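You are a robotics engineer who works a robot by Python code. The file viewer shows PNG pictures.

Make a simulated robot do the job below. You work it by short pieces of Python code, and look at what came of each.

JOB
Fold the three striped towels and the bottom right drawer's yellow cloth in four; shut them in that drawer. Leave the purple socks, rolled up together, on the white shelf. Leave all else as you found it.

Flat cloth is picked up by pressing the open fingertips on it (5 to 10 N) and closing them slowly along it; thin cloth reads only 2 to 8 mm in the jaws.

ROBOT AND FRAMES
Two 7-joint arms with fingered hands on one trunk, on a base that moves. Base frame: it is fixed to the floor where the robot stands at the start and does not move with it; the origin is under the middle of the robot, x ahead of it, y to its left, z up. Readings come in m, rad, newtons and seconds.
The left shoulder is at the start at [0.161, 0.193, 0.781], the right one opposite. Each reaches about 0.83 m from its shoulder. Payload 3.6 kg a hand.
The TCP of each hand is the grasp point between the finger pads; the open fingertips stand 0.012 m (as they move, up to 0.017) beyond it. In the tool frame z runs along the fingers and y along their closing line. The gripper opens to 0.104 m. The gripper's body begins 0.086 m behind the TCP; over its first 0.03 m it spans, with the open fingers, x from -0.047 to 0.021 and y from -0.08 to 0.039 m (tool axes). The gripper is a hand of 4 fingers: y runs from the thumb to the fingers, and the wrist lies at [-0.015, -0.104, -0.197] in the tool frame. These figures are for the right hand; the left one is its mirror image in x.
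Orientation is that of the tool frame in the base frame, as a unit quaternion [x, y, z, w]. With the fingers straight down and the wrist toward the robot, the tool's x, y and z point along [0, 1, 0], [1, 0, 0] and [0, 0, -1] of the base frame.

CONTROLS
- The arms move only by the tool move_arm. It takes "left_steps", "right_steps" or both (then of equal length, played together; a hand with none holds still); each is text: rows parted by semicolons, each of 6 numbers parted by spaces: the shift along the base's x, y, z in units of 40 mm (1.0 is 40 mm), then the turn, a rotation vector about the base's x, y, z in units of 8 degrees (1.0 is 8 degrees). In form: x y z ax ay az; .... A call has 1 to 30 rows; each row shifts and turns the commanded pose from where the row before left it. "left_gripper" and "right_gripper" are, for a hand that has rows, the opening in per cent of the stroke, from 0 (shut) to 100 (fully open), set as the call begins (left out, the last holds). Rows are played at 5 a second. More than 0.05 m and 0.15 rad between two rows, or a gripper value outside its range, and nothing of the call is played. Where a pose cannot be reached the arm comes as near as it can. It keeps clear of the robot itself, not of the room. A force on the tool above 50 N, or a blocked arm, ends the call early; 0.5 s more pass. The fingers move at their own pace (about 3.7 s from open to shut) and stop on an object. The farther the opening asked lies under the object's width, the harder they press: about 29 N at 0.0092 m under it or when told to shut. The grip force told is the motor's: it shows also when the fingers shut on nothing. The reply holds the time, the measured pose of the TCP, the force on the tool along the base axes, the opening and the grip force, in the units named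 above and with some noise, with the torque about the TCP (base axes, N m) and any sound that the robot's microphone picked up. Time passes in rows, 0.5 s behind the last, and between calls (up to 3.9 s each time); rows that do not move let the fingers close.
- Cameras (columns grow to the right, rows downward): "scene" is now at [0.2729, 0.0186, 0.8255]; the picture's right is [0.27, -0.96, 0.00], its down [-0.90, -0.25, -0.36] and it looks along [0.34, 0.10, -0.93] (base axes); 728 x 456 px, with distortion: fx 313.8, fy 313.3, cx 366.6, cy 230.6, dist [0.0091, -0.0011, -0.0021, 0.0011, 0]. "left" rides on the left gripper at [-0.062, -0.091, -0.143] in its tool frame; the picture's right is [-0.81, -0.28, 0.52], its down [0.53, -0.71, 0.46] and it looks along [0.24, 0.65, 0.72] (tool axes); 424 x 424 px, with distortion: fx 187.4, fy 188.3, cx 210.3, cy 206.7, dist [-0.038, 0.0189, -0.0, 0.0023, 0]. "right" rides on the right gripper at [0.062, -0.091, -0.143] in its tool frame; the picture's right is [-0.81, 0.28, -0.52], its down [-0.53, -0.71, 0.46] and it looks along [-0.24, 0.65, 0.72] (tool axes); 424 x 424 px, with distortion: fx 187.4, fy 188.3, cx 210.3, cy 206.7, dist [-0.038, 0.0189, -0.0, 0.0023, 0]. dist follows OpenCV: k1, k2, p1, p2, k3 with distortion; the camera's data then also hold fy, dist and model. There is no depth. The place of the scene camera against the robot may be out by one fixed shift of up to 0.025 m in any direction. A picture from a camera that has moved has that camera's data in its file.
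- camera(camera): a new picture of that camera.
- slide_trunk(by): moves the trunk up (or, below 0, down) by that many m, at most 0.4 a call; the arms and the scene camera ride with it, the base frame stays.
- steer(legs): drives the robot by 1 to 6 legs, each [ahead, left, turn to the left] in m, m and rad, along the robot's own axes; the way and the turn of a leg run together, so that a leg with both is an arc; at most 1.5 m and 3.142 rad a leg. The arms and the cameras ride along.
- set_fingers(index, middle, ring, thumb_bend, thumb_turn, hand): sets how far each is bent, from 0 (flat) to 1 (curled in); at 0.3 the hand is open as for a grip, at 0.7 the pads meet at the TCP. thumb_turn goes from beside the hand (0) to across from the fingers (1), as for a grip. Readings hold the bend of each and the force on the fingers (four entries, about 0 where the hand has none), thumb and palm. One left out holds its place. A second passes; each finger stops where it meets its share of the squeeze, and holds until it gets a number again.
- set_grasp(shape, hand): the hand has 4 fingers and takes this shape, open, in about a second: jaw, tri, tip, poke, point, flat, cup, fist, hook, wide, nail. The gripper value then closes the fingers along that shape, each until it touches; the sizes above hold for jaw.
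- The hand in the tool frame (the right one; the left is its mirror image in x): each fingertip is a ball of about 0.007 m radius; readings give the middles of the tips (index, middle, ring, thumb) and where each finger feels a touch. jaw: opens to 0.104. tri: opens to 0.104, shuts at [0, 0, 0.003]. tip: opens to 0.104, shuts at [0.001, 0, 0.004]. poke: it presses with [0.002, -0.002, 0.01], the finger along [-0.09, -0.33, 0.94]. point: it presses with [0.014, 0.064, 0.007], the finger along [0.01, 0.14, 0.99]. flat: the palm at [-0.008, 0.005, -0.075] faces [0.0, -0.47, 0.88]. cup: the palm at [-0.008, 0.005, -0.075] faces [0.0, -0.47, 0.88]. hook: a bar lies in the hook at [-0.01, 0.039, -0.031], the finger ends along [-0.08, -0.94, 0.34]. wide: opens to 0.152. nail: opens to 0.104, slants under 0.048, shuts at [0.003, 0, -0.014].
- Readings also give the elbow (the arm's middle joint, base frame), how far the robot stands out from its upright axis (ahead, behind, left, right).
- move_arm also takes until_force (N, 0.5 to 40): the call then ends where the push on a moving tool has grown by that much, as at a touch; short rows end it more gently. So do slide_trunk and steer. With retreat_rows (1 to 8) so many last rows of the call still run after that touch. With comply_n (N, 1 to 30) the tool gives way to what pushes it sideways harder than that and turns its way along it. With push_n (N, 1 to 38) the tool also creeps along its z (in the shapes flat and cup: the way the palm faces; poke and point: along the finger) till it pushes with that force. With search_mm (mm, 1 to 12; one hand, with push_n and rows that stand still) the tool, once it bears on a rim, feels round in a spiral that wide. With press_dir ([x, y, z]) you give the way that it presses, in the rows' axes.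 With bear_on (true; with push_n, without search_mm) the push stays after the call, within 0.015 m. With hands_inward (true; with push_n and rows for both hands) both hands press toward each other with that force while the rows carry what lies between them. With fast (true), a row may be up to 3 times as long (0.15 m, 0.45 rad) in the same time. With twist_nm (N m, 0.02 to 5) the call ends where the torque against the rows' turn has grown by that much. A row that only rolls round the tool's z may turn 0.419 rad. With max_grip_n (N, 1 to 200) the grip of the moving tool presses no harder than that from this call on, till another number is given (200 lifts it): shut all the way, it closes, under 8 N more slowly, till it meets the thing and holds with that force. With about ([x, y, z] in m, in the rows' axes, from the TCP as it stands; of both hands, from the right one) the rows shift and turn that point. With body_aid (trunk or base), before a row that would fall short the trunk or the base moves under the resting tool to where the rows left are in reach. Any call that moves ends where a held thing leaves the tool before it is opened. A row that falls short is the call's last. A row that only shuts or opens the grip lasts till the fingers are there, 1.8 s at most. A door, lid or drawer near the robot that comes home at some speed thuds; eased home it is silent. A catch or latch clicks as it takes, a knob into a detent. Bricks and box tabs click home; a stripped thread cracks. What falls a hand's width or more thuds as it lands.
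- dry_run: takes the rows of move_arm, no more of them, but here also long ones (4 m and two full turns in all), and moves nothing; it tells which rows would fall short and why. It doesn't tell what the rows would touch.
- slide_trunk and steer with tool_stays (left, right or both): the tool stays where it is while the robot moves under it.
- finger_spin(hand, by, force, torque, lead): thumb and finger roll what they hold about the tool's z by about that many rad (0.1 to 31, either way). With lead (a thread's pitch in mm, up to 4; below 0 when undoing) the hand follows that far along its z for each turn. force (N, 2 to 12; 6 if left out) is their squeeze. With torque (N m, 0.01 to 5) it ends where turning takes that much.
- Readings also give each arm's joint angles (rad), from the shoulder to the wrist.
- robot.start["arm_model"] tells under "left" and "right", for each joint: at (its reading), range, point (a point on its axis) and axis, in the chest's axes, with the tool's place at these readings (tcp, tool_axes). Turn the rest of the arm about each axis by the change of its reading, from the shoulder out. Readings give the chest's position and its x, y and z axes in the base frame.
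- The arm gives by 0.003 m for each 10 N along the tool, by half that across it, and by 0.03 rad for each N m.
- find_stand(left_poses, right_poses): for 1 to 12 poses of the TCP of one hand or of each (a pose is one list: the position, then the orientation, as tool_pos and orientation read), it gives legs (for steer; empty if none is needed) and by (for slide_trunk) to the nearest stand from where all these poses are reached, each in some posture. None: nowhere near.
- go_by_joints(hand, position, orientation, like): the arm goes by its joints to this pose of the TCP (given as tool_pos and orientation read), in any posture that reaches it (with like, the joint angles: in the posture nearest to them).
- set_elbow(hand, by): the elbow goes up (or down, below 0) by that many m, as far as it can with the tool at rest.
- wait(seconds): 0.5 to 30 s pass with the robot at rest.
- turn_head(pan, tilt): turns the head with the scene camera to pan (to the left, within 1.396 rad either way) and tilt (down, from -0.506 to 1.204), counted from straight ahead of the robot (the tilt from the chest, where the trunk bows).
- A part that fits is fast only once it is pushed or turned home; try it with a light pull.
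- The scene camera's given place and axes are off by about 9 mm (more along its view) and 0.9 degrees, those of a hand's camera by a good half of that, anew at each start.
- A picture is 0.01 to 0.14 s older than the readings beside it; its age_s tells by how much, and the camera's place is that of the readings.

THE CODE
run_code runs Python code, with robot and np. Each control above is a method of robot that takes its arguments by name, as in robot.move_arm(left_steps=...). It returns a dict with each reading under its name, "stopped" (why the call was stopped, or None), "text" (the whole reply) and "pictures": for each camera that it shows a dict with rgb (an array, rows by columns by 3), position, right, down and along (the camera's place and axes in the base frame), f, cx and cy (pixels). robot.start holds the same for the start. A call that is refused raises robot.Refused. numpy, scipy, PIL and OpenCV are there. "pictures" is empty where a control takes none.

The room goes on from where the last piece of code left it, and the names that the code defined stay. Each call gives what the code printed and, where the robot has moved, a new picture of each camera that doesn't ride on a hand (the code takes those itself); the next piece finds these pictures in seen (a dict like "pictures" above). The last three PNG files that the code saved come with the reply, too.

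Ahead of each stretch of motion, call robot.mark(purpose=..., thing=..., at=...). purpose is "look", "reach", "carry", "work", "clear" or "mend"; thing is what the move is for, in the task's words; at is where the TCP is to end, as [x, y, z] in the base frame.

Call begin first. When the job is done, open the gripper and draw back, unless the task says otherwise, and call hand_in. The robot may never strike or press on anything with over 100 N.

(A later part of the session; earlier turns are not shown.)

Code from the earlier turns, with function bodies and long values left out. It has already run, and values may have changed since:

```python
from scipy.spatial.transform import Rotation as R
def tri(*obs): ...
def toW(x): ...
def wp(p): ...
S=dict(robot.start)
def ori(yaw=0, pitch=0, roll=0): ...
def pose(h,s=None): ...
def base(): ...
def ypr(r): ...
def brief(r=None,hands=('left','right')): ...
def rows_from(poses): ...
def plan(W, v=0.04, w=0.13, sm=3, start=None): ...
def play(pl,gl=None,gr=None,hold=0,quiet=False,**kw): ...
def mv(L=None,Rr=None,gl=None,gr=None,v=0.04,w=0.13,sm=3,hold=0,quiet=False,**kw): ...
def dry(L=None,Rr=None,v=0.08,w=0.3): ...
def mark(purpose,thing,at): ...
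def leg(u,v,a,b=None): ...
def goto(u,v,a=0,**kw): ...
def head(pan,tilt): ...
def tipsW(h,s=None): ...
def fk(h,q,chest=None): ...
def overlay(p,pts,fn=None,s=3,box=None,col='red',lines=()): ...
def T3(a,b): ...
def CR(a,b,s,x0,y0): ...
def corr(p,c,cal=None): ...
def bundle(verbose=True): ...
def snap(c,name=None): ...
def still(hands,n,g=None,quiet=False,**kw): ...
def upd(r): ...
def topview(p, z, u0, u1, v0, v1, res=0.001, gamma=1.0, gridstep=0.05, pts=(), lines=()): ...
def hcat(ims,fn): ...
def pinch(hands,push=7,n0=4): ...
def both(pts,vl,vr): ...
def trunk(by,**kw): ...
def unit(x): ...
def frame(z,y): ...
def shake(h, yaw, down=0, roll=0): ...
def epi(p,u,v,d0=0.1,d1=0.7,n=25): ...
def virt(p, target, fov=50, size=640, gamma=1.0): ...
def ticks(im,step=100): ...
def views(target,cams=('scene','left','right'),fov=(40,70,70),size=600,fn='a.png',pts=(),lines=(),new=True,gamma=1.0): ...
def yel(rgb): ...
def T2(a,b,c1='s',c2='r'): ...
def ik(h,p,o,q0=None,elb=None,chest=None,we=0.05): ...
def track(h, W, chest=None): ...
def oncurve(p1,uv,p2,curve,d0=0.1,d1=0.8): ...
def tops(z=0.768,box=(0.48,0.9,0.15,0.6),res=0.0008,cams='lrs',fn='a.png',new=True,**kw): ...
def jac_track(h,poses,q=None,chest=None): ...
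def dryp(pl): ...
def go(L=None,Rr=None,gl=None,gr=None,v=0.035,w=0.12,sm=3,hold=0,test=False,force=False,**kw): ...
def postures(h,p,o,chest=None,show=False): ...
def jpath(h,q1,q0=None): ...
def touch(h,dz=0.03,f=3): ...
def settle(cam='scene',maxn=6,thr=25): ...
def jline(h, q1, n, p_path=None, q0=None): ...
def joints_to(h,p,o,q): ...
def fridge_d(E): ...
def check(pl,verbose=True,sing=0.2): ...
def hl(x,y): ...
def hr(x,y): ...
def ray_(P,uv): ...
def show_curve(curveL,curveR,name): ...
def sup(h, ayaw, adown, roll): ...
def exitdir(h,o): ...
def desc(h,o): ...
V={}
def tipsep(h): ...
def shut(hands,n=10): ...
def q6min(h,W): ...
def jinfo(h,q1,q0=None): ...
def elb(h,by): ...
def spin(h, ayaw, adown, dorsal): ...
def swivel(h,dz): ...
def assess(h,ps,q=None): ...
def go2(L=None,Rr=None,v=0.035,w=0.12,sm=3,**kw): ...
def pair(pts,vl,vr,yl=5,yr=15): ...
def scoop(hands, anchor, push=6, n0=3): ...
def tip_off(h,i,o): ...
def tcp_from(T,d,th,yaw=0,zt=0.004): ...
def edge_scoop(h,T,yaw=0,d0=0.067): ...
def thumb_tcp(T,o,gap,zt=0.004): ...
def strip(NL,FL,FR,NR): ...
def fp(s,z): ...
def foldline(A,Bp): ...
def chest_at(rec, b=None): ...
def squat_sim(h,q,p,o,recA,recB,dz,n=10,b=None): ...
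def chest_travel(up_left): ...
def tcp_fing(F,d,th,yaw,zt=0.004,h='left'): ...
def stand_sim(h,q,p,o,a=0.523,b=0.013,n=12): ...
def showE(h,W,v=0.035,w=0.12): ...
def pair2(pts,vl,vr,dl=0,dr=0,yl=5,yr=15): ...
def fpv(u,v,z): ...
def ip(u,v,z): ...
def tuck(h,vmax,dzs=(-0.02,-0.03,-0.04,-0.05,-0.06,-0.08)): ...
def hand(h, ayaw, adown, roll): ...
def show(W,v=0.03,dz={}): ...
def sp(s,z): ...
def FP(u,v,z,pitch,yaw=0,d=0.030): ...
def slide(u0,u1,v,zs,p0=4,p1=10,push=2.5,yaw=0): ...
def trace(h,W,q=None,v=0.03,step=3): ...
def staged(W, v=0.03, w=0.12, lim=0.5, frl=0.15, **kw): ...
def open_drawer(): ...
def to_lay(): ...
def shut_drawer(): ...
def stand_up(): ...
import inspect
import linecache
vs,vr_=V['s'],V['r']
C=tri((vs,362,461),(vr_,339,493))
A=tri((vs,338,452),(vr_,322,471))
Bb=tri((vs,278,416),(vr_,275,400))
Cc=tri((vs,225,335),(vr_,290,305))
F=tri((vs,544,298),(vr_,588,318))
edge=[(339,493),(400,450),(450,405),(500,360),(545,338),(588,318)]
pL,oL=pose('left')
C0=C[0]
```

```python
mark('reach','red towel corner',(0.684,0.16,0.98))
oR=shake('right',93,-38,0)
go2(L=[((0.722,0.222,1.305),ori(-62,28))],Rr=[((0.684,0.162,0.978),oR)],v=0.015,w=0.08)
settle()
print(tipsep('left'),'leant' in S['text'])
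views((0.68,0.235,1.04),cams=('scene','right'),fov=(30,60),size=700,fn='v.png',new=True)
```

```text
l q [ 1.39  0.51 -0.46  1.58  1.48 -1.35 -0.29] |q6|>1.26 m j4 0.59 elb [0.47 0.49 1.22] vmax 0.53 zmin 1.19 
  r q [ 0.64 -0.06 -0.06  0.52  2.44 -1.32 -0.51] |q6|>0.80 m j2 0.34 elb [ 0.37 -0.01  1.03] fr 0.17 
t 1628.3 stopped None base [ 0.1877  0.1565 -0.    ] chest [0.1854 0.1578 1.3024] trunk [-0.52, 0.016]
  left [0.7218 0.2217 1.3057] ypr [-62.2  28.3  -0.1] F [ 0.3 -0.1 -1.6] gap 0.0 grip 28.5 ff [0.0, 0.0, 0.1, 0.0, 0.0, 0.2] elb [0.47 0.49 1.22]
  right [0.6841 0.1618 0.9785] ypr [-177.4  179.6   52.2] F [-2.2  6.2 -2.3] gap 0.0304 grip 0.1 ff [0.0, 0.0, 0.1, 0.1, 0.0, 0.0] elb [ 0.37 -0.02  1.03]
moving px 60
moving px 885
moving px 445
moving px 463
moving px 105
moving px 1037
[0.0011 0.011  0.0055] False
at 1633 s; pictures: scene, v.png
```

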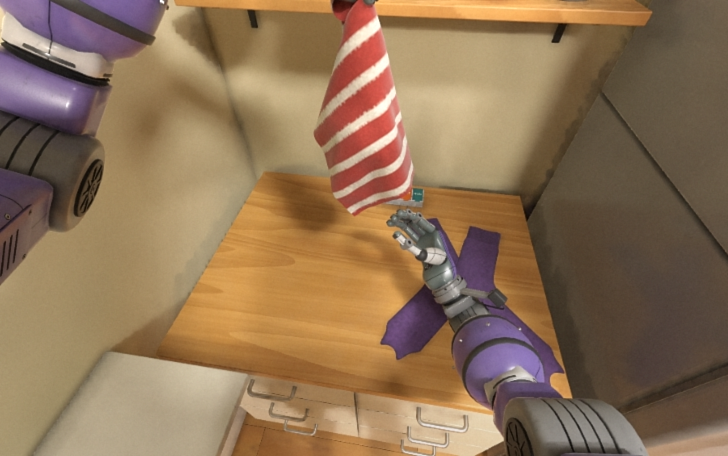

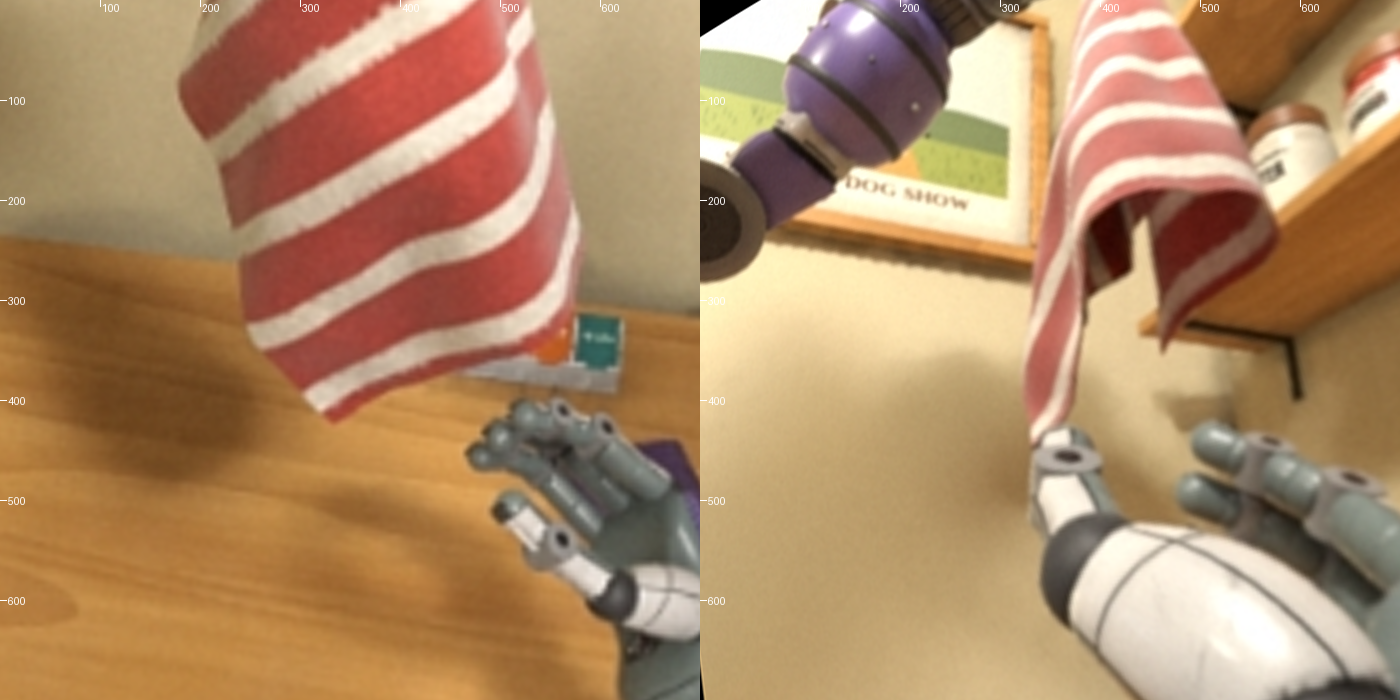

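```python
print(S['text'][:900])
vs,vr_=V['s'],V['r']
edge=[(335,450),(358,432),(374,405),(381,340),(385,290),(385,240),(400,210),(450,190),(520,188),(562,198),(578,235)]
pts=[]
for px in [(332,422),(360,408),(390,393),(420,382),(450,371),(500,356),(540,342)]:
    o=oncurve(vs,px,vr_,edge); print(px,o)
e1c=[(335,450),(324,400),(328,330),(334,260),(342,200),(355,130)]
for px in [(310,402),(280,368),(250,335),(240,260)]:
    print(px,oncurve(vs,px,vr_,e1c))
print(tipsW('right'))
```

```text
t: 1632.8
left_tool_pos: [0.6848, 0.3181, 1.3055]
left_orientation: [0.923, 0.298, 0.073, 0.232]
left_wrist_force: [-0.1, -0.3, -1.5]
left_mean force: [-0.06, -0.37, -1.46]
left_torque: [-0.08, -0.07, 0.05]
left_finger_gap: 0.0
left_grasp_force: 29.5
left_shape: jaw
left_bend: [0.73, 0.7, 0.72, 0.68, 1.0]
left_finger forces: [0.1, 0.0, 0.1, 0.0, 0.1, 0.0]
left_fingertips: [[-0.0052, -0.0061, 0.0005], [0.0102, 0.0038, 0.0062], [0.0261, -0.0017, -0.0003], [0.0077, -0.0072, 0.0012]]
left_joint angles: [1.382, 0.504, -0.454, 1.58, 1.473, -1.354, -0.286]
left_elbow: [0.403, 0.55, 1.22]
right_tool_pos: [0.6557, 0.2537, 0.9782]
right_orientation: [-0.28, -0.34, -0.572, 0.692]
right_wrist_force: [-2.9, 5.8, -2.2]
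right_mean force: [-2.96, 5.73, -2.2]
right_torque: [0.79, 0.16, -0.62]
right_finger_gap: 0.0304
right_grasp_force: 0.1
right_shape: jaw
right_bend: [0.57, 0.58, 0.57, 0.58, 1.0]
right_
(332, 422) [(array([0.6779, 0.2421, 0.9993]), np.float64(0.8))]
(360, 408) [(array([0.6828, 0.2311, 1.0049]), np.float64(1.2))]
(390, 393) [(array([0.6851, 0.2189, 1.0137]), np.float64(0.8))]
(420, 382) [(array([0.6815, 0.2063, 1.0257]), np.float64(1.1))]
(450, 371) [(array([0.679 , 0.1942, 1.0363]), np.float64(0.8))]
(500, 356) [(array([0.672 , 0.1751, 1.0541]), np.float64(0.8))]
(540, 342) [(array([0.6739, 0.1608, 1.062 ]), np.float64(1.3))]
(310, 402) [(array([0.6764, 0.251 , 1.011 ]), np.float64(0.5))]
(280, 368) [(array([0.6777, 0.2634, 1.027 ]), np.float64(0.5))]
(250, 335) [(array([0.6817, 0.2763, 1.0394]), np.float64(0.3))]
(240, 260) [(array([0.6842, 0.279 , 1.0758]), np.float64(0.2))]
[[0.7076 0.162  0.9859]
 [0.7074 0.1731 0.9725]
 [0.7079 0.1808 0.9555]
 [0.6601 0.1621 0.9798]]
at 1633 s; pictures: none, as the robot has not moved
```

```python
G=np.array([0.6805,0.2365,1.037])
mark('reach','red towel corner',G)
go(Rr=[(G,oR)],v=0.018)
views((0.68,0.235,1.04),cams=('scene','right'),fov=(30,60),size=700,fn='v.png',new=True)
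print(tipsep('left'))
```

```text
r q [ 0.5  -0.14 -0.2   0.95  2.43 -0.99 -0.42] |q6|>0.99 m j2 0.26 elb [0.33 0.02 1.01] fr 0.22 
t 1634.7 stopped None base [ 0.1877  0.1565 -0.    ] chest [0.1855 0.1578 1.3024] trunk [-0.52, 0.016]
  right [0.6802 0.2371 1.0365] ypr [-177.1  179.9   51.8] F [-2.1  5.7 -2.5] gap 0.0304 grip 0.1 ff [0.1, 0.0, 0.0, 0.0, 0.0, 0.0] elb [ 0.34 -0.01  1.01]
[0.0011 0.011  0.0055]
at 1635 s; pictures: scene, v.png
```

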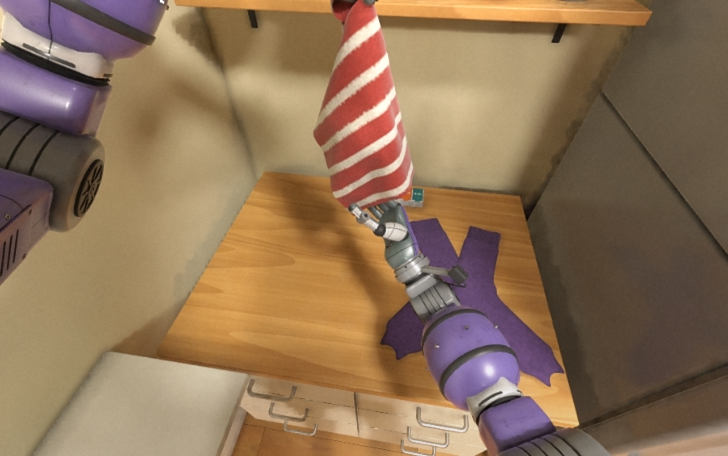

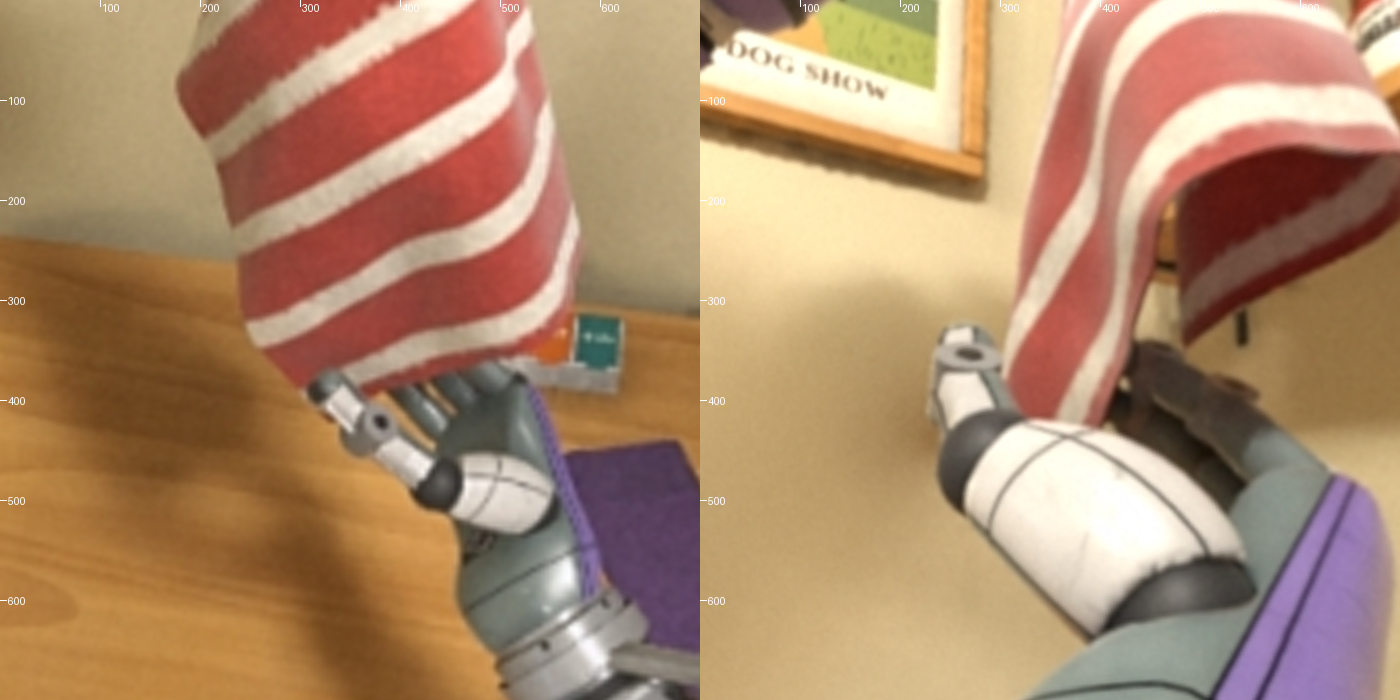

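```python
mark('work','red towel corner',G)
go(Rr=[(G,oR)],gr=0,hold=7,max_grip_n=200)
print(tipsep('right'),tipsep('left'))
views((0.68,0.235,1.04),cams=('scene','right'),fov=(30,60),size=700,fn='v.png',new=True)
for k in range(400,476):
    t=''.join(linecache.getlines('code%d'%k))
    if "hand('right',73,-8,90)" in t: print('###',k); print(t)
```

```text
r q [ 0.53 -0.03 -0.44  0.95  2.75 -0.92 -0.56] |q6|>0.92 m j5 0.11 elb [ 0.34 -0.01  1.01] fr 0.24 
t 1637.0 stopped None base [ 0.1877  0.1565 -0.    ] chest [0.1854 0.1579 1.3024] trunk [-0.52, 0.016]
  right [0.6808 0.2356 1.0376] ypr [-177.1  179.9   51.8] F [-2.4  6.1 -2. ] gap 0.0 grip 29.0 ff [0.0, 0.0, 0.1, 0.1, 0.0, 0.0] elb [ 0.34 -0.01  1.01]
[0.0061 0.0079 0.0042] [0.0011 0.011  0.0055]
at 1638 s; pictures: scene, v.png
```

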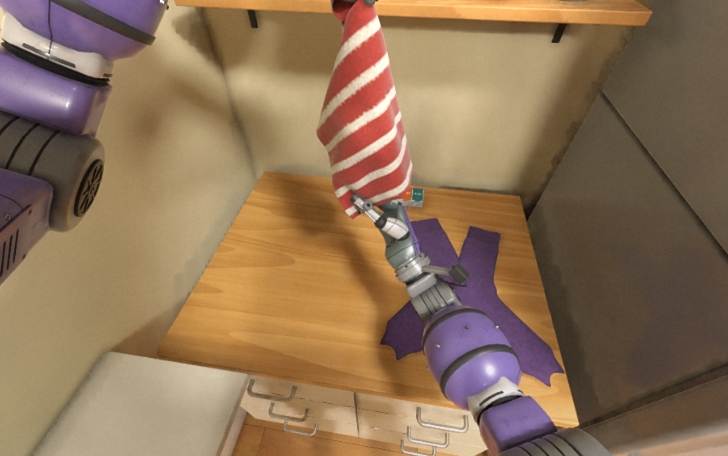

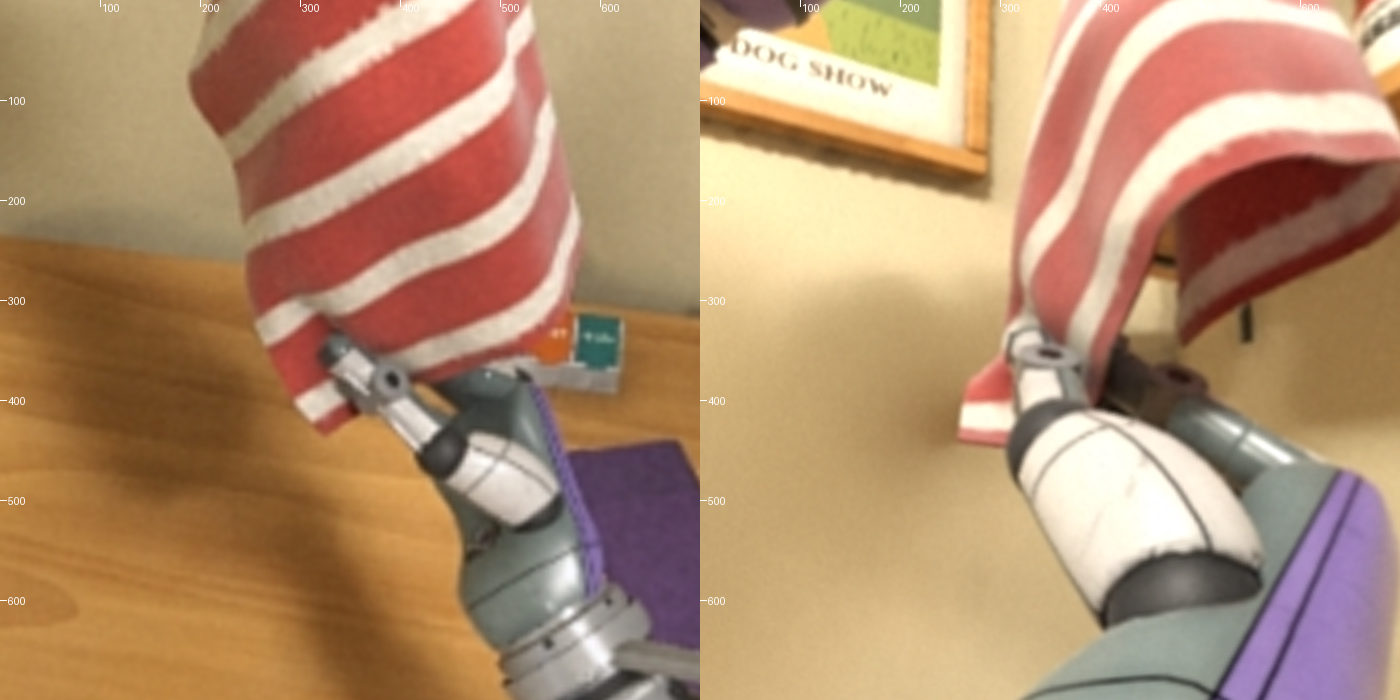

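```python
import re
ks=[k for k in linecache.cache if k.startswith('code')]
hits=[]
for k in ks:
    t=''.join(linecache.getlines(k))
    if re.search(r"86,\s*36,\s*-40",t) or re.search(r"-38,\s*18,\s*15",t): hits.append(k)
print(hits)
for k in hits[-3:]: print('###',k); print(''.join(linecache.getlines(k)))
```

```text
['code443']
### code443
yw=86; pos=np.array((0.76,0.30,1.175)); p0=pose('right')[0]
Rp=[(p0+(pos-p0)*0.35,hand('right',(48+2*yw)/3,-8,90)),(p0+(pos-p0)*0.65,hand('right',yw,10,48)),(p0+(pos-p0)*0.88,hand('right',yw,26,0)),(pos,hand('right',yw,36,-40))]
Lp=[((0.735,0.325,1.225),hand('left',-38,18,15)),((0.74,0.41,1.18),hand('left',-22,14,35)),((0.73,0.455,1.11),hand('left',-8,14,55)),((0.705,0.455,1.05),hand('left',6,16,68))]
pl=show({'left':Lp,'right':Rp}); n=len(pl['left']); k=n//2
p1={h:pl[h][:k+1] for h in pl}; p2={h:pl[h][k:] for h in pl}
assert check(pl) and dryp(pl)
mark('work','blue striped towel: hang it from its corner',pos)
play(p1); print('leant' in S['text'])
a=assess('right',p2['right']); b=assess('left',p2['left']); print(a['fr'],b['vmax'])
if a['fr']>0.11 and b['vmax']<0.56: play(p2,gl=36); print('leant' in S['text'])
at 1638 s; pictures: none, as the robot has not moved
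```

```python
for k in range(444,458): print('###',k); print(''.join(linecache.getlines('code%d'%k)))
yw=86; pos=np.array((0.76,0.30,1.175)); p0=pose('right')[0]
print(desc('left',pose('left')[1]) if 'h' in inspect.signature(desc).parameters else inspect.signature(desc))
Rp=[(p0+(pos-p0)*0.35,hand('right',(48+2*yw)/3,-8,90)),(p0+(pos-p0)*0.65,hand('right',yw,10,48)),(p0+(pos-p0)*0.88,hand('right',yw,26,0)),(pos,hand('right',yw,36,-40))]
Lp=[((0.73,0.315,1.275),hand('left',-45,18,15)),((0.74,0.41,1.20),hand('left',-24,14,35)),((0.73,0.455,1.115),hand('left',-8,14,55)),((0.705,0.455,1.05),hand('left',6,16,68))]
pl=show({'left':Lp,'right':Rp}); print(check(pl),dryp(pl))
print([round(float(np.linalg.norm(a[0]-b[0])),3) for a,b in zip(pl['left'],pl['right'])])
```

```text
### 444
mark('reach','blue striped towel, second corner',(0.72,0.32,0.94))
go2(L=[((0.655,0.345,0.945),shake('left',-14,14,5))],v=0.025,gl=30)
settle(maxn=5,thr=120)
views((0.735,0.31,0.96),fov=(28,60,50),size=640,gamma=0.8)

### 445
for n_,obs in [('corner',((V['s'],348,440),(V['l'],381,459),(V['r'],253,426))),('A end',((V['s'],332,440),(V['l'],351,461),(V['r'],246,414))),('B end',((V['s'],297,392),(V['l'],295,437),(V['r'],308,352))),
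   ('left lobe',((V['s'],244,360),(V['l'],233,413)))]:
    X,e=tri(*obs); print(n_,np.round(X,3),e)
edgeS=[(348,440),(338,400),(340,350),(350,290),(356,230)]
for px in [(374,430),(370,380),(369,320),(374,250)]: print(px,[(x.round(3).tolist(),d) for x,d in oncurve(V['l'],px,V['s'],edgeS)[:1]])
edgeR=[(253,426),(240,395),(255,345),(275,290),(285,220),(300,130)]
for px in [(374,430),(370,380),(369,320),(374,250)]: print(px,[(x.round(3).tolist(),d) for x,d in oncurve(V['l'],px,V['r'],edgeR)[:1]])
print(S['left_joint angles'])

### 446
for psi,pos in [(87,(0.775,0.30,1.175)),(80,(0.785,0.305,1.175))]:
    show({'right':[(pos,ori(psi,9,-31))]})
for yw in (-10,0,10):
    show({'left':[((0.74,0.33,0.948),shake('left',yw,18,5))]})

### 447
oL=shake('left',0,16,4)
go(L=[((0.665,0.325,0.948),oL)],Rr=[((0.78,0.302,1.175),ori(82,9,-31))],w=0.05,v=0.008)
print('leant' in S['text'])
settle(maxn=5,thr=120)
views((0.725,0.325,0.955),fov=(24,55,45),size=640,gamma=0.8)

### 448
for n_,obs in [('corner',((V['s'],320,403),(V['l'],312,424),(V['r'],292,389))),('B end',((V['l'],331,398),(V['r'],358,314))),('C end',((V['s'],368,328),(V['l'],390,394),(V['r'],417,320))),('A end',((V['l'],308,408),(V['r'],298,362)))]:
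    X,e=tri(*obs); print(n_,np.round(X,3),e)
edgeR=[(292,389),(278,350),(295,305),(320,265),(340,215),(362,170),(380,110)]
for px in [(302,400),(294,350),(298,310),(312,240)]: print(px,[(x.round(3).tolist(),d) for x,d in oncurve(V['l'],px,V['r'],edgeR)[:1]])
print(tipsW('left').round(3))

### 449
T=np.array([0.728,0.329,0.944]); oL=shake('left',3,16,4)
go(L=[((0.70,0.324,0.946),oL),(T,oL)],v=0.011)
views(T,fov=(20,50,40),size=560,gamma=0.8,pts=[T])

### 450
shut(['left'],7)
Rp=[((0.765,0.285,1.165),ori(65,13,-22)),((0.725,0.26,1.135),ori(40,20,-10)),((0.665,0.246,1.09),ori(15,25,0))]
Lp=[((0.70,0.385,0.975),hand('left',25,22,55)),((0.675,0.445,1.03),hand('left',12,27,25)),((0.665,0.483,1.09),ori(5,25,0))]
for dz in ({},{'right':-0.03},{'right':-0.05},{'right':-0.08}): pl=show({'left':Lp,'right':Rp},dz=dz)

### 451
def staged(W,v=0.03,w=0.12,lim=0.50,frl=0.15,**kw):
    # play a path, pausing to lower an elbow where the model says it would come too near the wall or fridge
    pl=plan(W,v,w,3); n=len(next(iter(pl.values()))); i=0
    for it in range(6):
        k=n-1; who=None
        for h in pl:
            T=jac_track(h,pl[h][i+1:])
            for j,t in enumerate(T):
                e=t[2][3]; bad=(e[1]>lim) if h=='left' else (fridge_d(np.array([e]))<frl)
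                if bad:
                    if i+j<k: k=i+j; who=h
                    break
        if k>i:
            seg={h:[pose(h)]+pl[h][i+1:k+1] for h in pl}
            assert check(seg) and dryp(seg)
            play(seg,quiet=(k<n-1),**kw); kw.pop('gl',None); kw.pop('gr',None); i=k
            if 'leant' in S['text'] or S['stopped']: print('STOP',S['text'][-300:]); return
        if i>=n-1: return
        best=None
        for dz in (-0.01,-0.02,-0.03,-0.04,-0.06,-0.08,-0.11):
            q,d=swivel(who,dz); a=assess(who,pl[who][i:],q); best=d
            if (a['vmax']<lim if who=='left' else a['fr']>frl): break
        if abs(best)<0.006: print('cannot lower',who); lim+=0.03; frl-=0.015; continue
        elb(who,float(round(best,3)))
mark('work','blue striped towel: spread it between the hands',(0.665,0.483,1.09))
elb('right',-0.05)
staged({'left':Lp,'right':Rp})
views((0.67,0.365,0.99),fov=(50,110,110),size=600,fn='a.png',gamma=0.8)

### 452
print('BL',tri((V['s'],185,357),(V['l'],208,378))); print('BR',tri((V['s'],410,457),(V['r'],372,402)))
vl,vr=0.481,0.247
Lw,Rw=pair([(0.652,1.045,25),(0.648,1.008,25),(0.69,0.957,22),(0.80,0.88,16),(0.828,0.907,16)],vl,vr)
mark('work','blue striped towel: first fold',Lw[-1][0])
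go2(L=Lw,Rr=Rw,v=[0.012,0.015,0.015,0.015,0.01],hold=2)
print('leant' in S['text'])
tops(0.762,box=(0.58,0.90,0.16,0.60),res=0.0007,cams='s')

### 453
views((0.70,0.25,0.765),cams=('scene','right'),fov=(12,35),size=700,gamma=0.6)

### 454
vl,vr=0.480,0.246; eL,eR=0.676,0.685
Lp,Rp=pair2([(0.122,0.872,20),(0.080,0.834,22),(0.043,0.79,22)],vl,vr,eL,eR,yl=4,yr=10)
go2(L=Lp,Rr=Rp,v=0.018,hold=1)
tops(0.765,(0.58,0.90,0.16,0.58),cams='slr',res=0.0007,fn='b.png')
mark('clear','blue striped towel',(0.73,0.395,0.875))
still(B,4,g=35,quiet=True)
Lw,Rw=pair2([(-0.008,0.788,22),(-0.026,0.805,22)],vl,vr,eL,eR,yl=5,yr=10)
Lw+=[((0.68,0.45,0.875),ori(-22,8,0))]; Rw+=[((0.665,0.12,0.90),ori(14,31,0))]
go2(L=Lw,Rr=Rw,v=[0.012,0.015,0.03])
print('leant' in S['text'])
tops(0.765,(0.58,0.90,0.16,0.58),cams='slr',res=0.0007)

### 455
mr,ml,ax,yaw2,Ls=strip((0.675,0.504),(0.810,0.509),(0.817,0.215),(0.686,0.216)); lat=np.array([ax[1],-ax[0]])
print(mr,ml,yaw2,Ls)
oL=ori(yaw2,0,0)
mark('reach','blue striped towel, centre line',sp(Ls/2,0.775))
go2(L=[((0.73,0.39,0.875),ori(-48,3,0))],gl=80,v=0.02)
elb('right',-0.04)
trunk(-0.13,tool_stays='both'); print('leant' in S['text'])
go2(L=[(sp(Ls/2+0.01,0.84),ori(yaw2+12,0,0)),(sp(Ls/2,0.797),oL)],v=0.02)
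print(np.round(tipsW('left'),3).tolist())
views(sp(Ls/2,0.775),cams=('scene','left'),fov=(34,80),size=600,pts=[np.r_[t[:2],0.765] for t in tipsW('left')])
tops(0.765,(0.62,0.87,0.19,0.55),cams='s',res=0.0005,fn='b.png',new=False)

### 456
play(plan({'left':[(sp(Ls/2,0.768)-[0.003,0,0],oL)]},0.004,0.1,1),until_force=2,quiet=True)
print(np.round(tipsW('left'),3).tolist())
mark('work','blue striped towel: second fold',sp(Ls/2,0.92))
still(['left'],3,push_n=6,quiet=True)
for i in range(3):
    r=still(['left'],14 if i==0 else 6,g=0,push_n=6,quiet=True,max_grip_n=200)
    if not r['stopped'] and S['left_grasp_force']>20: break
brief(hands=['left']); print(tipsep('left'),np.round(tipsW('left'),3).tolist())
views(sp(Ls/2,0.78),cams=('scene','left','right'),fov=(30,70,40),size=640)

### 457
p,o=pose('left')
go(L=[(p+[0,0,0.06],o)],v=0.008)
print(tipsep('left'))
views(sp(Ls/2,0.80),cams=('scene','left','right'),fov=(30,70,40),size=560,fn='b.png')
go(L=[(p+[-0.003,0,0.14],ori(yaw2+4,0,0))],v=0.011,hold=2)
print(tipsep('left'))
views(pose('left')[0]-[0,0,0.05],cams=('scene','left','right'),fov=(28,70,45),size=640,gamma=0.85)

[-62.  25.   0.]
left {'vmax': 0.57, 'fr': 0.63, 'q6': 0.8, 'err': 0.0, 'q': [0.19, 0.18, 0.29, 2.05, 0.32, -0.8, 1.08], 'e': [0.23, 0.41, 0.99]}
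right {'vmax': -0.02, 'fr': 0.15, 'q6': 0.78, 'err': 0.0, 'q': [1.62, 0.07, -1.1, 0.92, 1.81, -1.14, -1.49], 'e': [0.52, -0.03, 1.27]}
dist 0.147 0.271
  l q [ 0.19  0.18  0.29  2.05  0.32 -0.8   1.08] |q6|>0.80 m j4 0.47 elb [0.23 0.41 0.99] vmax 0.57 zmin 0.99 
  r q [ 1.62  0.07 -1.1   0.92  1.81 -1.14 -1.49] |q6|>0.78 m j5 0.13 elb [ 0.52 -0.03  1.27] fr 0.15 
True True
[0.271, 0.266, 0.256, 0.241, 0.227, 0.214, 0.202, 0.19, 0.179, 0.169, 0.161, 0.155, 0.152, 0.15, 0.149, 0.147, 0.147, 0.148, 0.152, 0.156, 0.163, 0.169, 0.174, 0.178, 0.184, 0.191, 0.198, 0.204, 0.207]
at 1638 s; pictures: scene
```

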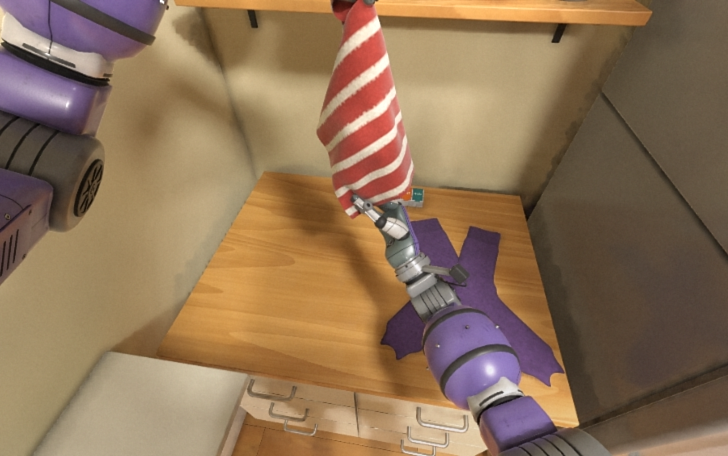

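```python
for dz in (-0.03,-0.05,-0.08): show({'left':Lp,'right':Rp},dz={'left':dz})
T=jac_track('left',pl['left'][1:]); print([np.round(t[2][3][1:],2).tolist() for t in T])
```

```text
left {'vmax': 0.47, 'fr': 0.56, 'q6': 0.96, 'err': 0.0, 'q': [0.35, -0.18, 0.56, 2.05, 0.42, -0.96, 0.57], 'e': [0.28, 0.31, 1.0]}
right {'vmax': -0.02, 'fr': 0.15, 'q6': 0.78, 'err': 0.0, 'q': [1.62, 0.07, -1.1, 0.92, 1.81, -1.14, -1.49], 'e': [0.52, -0.03, 1.27]}
dist 0.147 0.271
left {'vmax': 0.41, 'fr': 0.5, 'q6': 1.06, 'err': 0.0, 'q': [0.5, -0.36, 0.77, 2.05, 0.43, -1.06, 0.3], 'e': [0.32, 0.26, 1.02]}
right {'vmax': -0.02, 'fr': 0.15, 'q6': 0.78, 'err': 0.0, 'q': [1.62, 0.07, -1.1, 0.92, 1.81, -1.14, -1.49], 'e': [0.52, -0.03, 1.27]}
dist 0.147 0.271
left {'vmax': 0.41, 'fr': 0.5, 'q6': 1.06, 'err': 0.0, 'q': [0.5, -0.36, 0.77, 2.05, 0.43, -1.06, 0.3], 'e': [0.32, 0.26, 1.02]}
right {'vmax': -0.02, 'fr': 0.15, 'q6': 0.78, 'err': 0.0, 'q': [1.62, 0.07, -1.1, 0.92, 1.81, -1.14, -1.49], 'e': [0.52, -0.03, 1.27]}
dist 0.147 0.271
[[0.49, 1.22], [0.5, 1.21], [0.52, 1.2], [0.53, 1.19], [0.54, 1.18], [0.55, 1.17], [0.55, 1.16], [0.56, 1.15], [0.56, 1.15], [0.57, 1.14], [0.57, 1.13], [0.57, 1.12], [0.57, 1.11], [0.57, 1.11], [0.56, 1.1], [0.56, 1.09], [0.55, 1.08], [0.54, 1.07], [0.54, 1.06], [0.53, 1.05], [0.51, 1.04], [0.5, 1.03], [0.49, 1.02], [0.47, 1.01], [0.45, 1.0], [0.43, 1.0], [0.42, 0.99], [0.41, 0.99]]
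at 1638 s; pictures: none, as the robot has not moved
```

```python
mark('work','red striped towel: hang it from its corner',pos)
elb('left',-0.02)
pl=show({'left':Lp,'right':Rp}); n=len(pl['left']); k=n//2
p1={h:pl[h][:k+1] for h in pl}; p2={h:pl[h][k:] for h in pl}
assert check(pl) and dryp(pl)
play(p1); print('leant' in S['text'],tipsep('right'),tipsep('left'))
a=assess('right',p2['right']); b=assess('left',p2['left']); print(a['fr'],b['vmax'])
if a['fr']>0.11 and b['vmax']<0.56: play(p2,gl=36); print('leant' in S['text'])
```

```text
left elbow [0.481 0.464 1.204] [1.333, 0.4, -0.312, 1.578, 1.365, -1.473, -0.307] None
left {'vmax': 0.52, 'fr': 0.62, 'q6': 0.87, 'err': 0.0, 'q': [0.25, 0.0, 0.41, 2.05, 0.38, -0.87, 0.83], 'e': [0.25, 0.36, 0.99]}
right {'vmax': -0.02, 'fr': 0.15, 'q6': 0.79, 'err': 0.0, 'q': [1.62, 0.07, -1.1, 0.92, 1.81, -1.14, -1.49], 'e': [0.52, -0.03, 1.27]}
dist 0.147 0.272
  l q [ 0.25  0.    0.41  2.05  0.38 -0.87  0.83] |q6|>0.87 m j2 0.41 elb [0.25 0.36 0.99] vmax 0.52 zmin 0.99 
  r q [ 1.62  0.07 -1.1   0.92  1.81 -1.14 -1.49] |q6|>0.79 m j5 0.13 elb [ 0.52 -0.03  1.27] fr 0.15 
t 1642.9 stopped None base [ 0.1877  0.1565 -0.    ] chest [0.1858 0.1578 1.302 ] trunk [-0.52, 0.016]
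  left [0.7383 0.4123 1.1931] ypr [-12.4  35.6 -35.3] F [ 0.2 -0.7 -1.4] gap 0.0 grip 29.3 ff [0.0, 0.1, 0.0, 0.1, 0.0, 0.1] elb [0.35 0.51 1.07]
  right [0.7336 0.2787 1.1298] ypr [76.1 37.9 42.9] F [-2.   2.1 -1.3] gap 0.0 grip 29.1 ff [0.0, 0.1, 0.1, 0.0, 0.0, 0.0] elb [ 0.49 -0.06  1.18]
False [0.0059 0.007  0.0019] [0.003  0.013  0.0075]
0.1736794336158261 0.5035134854672466
t 1646.4 stopped None base [ 0.1877  0.1565 -0.    ] chest [0.1852 0.1579 1.3027] trunk [-0.52, 0.016]
  left [0.7049 0.454  1.0504] ypr [ 40.6  15.1 -63. ] F [ 0.9 -1.3 -0.6] gap 0.0382 grip 0.0 ff [0.1, 0.0, 0.0, 0.0, 0.0, 0.1] elb [0.24 0.4  0.99]
  right [0.759  0.301  1.1752] ypr [112.1   9.9 -31.1] F [-2.2 -0.7  1.3] gap 0.0 grip 29.1 ff [0.1, 0.0, 0.0, 0.1, 0.0, 0.0] elb [ 0.52 -0.03  1.27]
False
at 1646 s; pictures: scene
```

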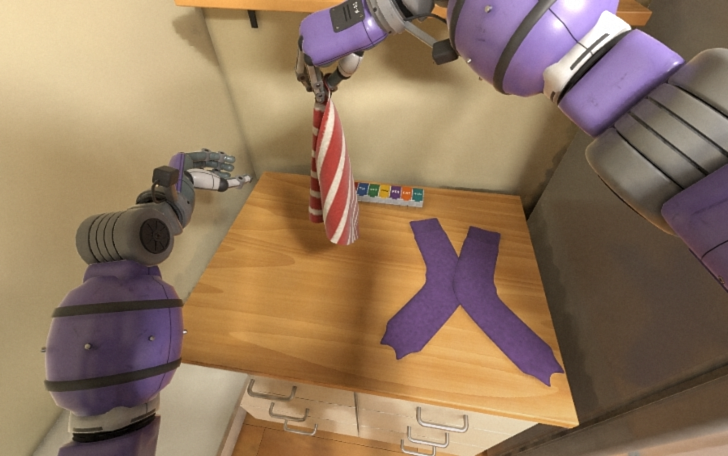

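```python
mark('reach','red striped towel, second corner',(0.72,0.32,0.94))
go2(L=[((0.655,0.345,0.945),shake('left',-10,14,5))],v=0.025,gl=30)
settle(maxn=4,thr=150)
print(tipsep('right'))
views((0.735,0.31,0.96),fov=(28,60,50),size=640,gamma=0.8)
```

```text
l q [-0.07 -0.39  0.1   1.83 -1.6  -0.3   2.63] |q6|>0.24 m j2 0.01 elb [0.16 0.24 1.01] vmax 0.39 zmin 0.99 
t 1650.2 stopped None base [ 0.1867  0.1574 -0.004 ] chest [0.185  0.1578 1.303 ] trunk [-0.52, 0.016]
  left [0.6546 0.3448 0.9447] ypr [ 60.1  19.2 -75. ] F [ 2.1 -1.1  0. ] gap 0.0296 grip 0.0 ff [0.0, 0.0, 0.0, 0.0, 0.0, 0.0] elb [0.17 0.38 0.99]
moving px 3704
moving px 2969
moving px 1971
moving px 177
[0.0048 0.0059 0.0008]
at 1654 s; pictures: scene, a.png
```

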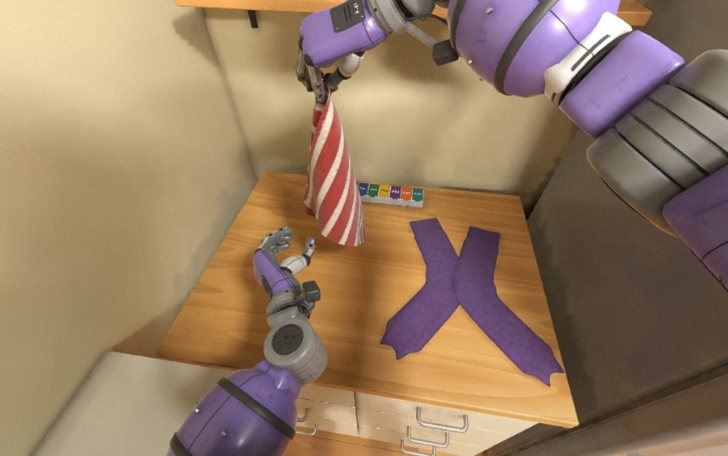

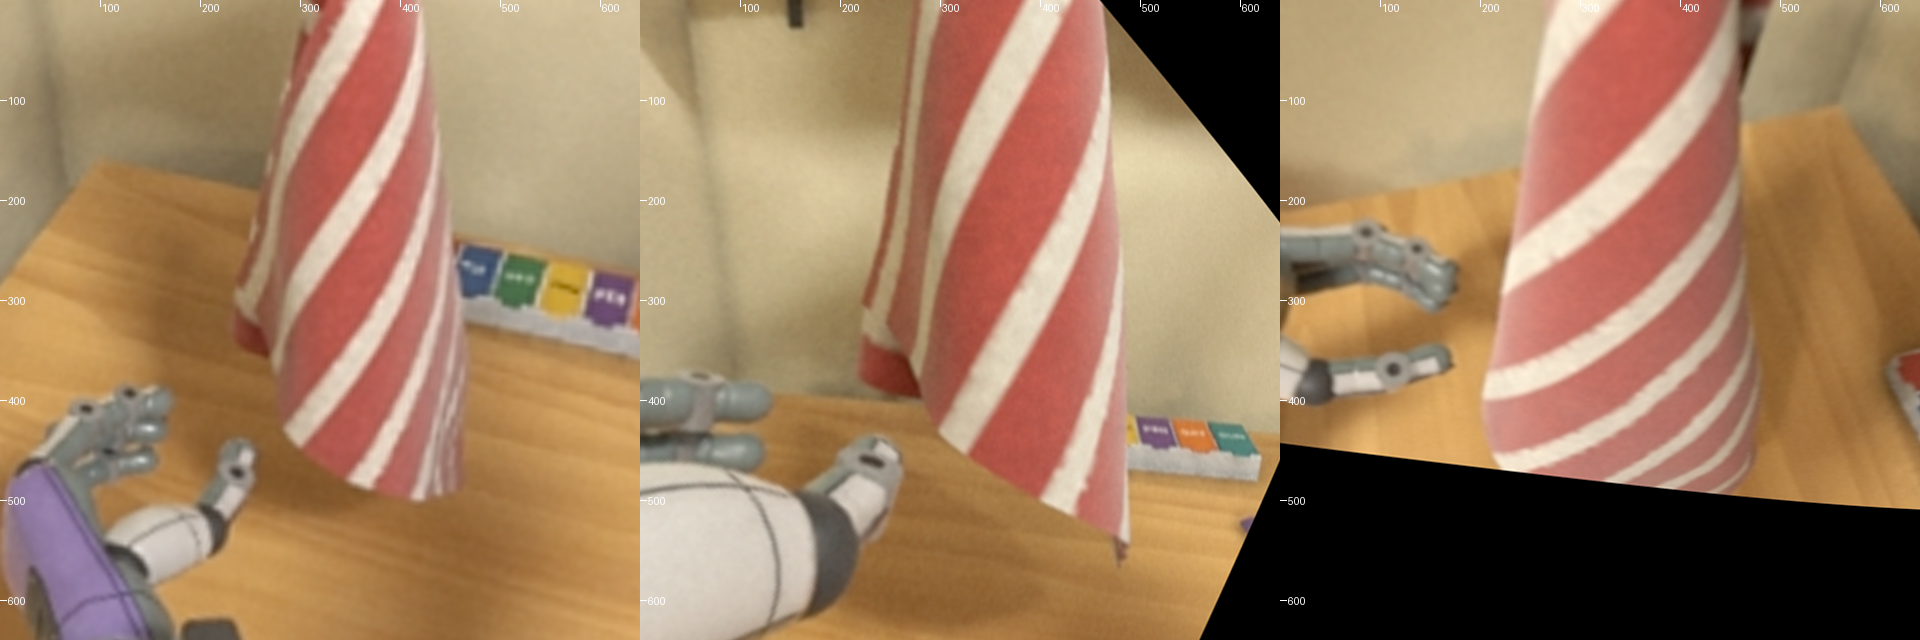

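```python
print(S['left_joint angles'])
views((0.75,0.33,1.03),fov=(36,75,75),size=700,gamma=0.8,new=True,fn='a.png')
views((0.76,0.345,0.96),cams=('scene','left'),fov=(12,25),size=700,gamma=0.8,new=False,fn='b.png')
```

```text
[0.0, 0.138, -0.356, 1.827, -1.293, -0.867, 2.756]
at 1654 s; pictures: b.png
```

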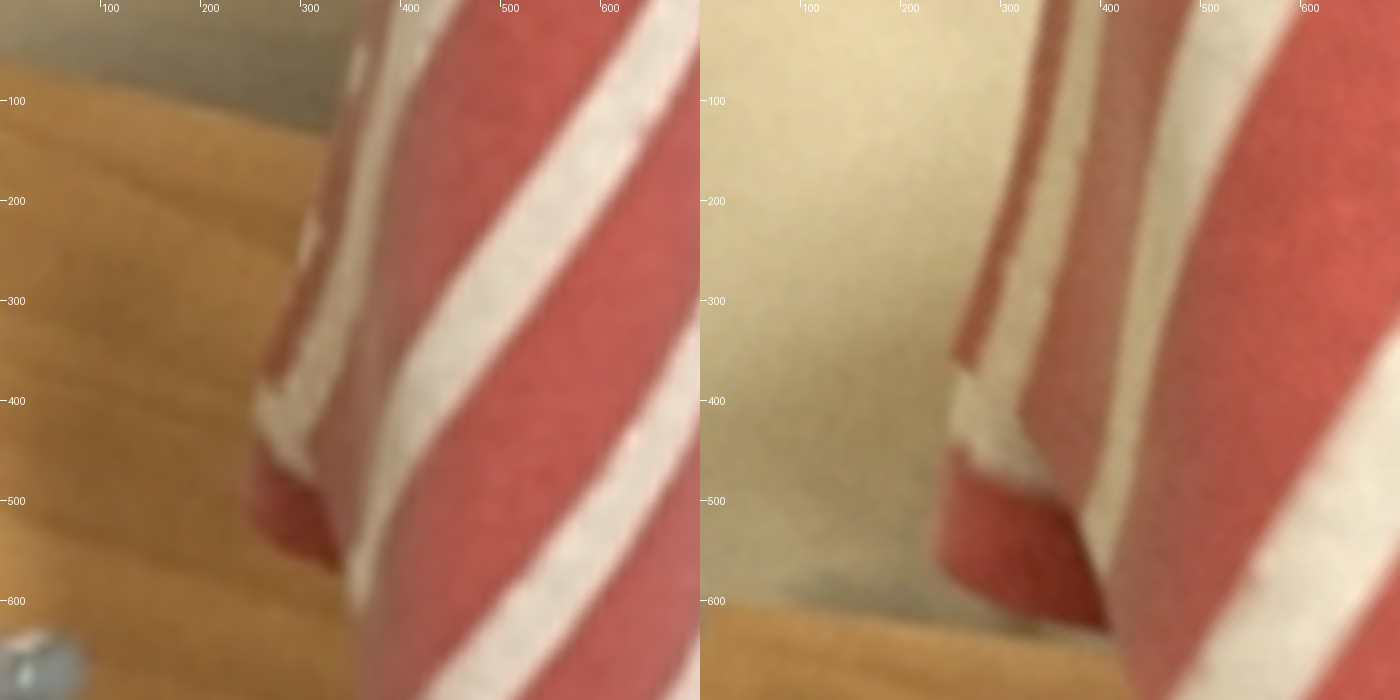

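```python
vs,vl_=V['s'],V['l']
print('corner',tri((vs,262,378),(vl_,250,355)))
print('A end',tri((vs,295,425),(vl_,300,400)))
print('B end',tri((vs,355,590),(vl_,400,560)))
print('behind',tri((vs,252,520),(vl_,238,562)))
views((0.75,0.31,1.03),fov=(36,75,75),size=700,gamma=0.8,new=False,fn='a.png')
```

```text
corner (array([0.7434, 0.3565, 0.9625]), [0.0002, 0.0002])
A end (array([0.7384, 0.347 , 0.9575]), [0.0008, 0.0008])
B end (array([0.7133, 0.3241, 0.9441]), [0.0012, 0.0012])
behind (array([0.737 , 0.3566, 0.9298]), [0.0002, 0.0002])
at 1654 s; pictures: none, as the robot has not moved
```

View /tmp/a.png

```text
The path /tmp/a.png does not exist. Please provide a valid path.
```

```python
views((0.75,0.31,1.03),fov=(38,75,75),size=700,gamma=0.8,new=False,fn='c.png')
import os; print(os.getcwd())
```

```text
/workdir/runs/start0
at 1654 s; pictures: none, as the robot has not moved
```

```python
views((0.75,0.31,1.03),fov=(38,75,75),size=640,gamma=0.8,new=False,fn='c.png')
```

```text
at 1654 s; pictures: c.png
```

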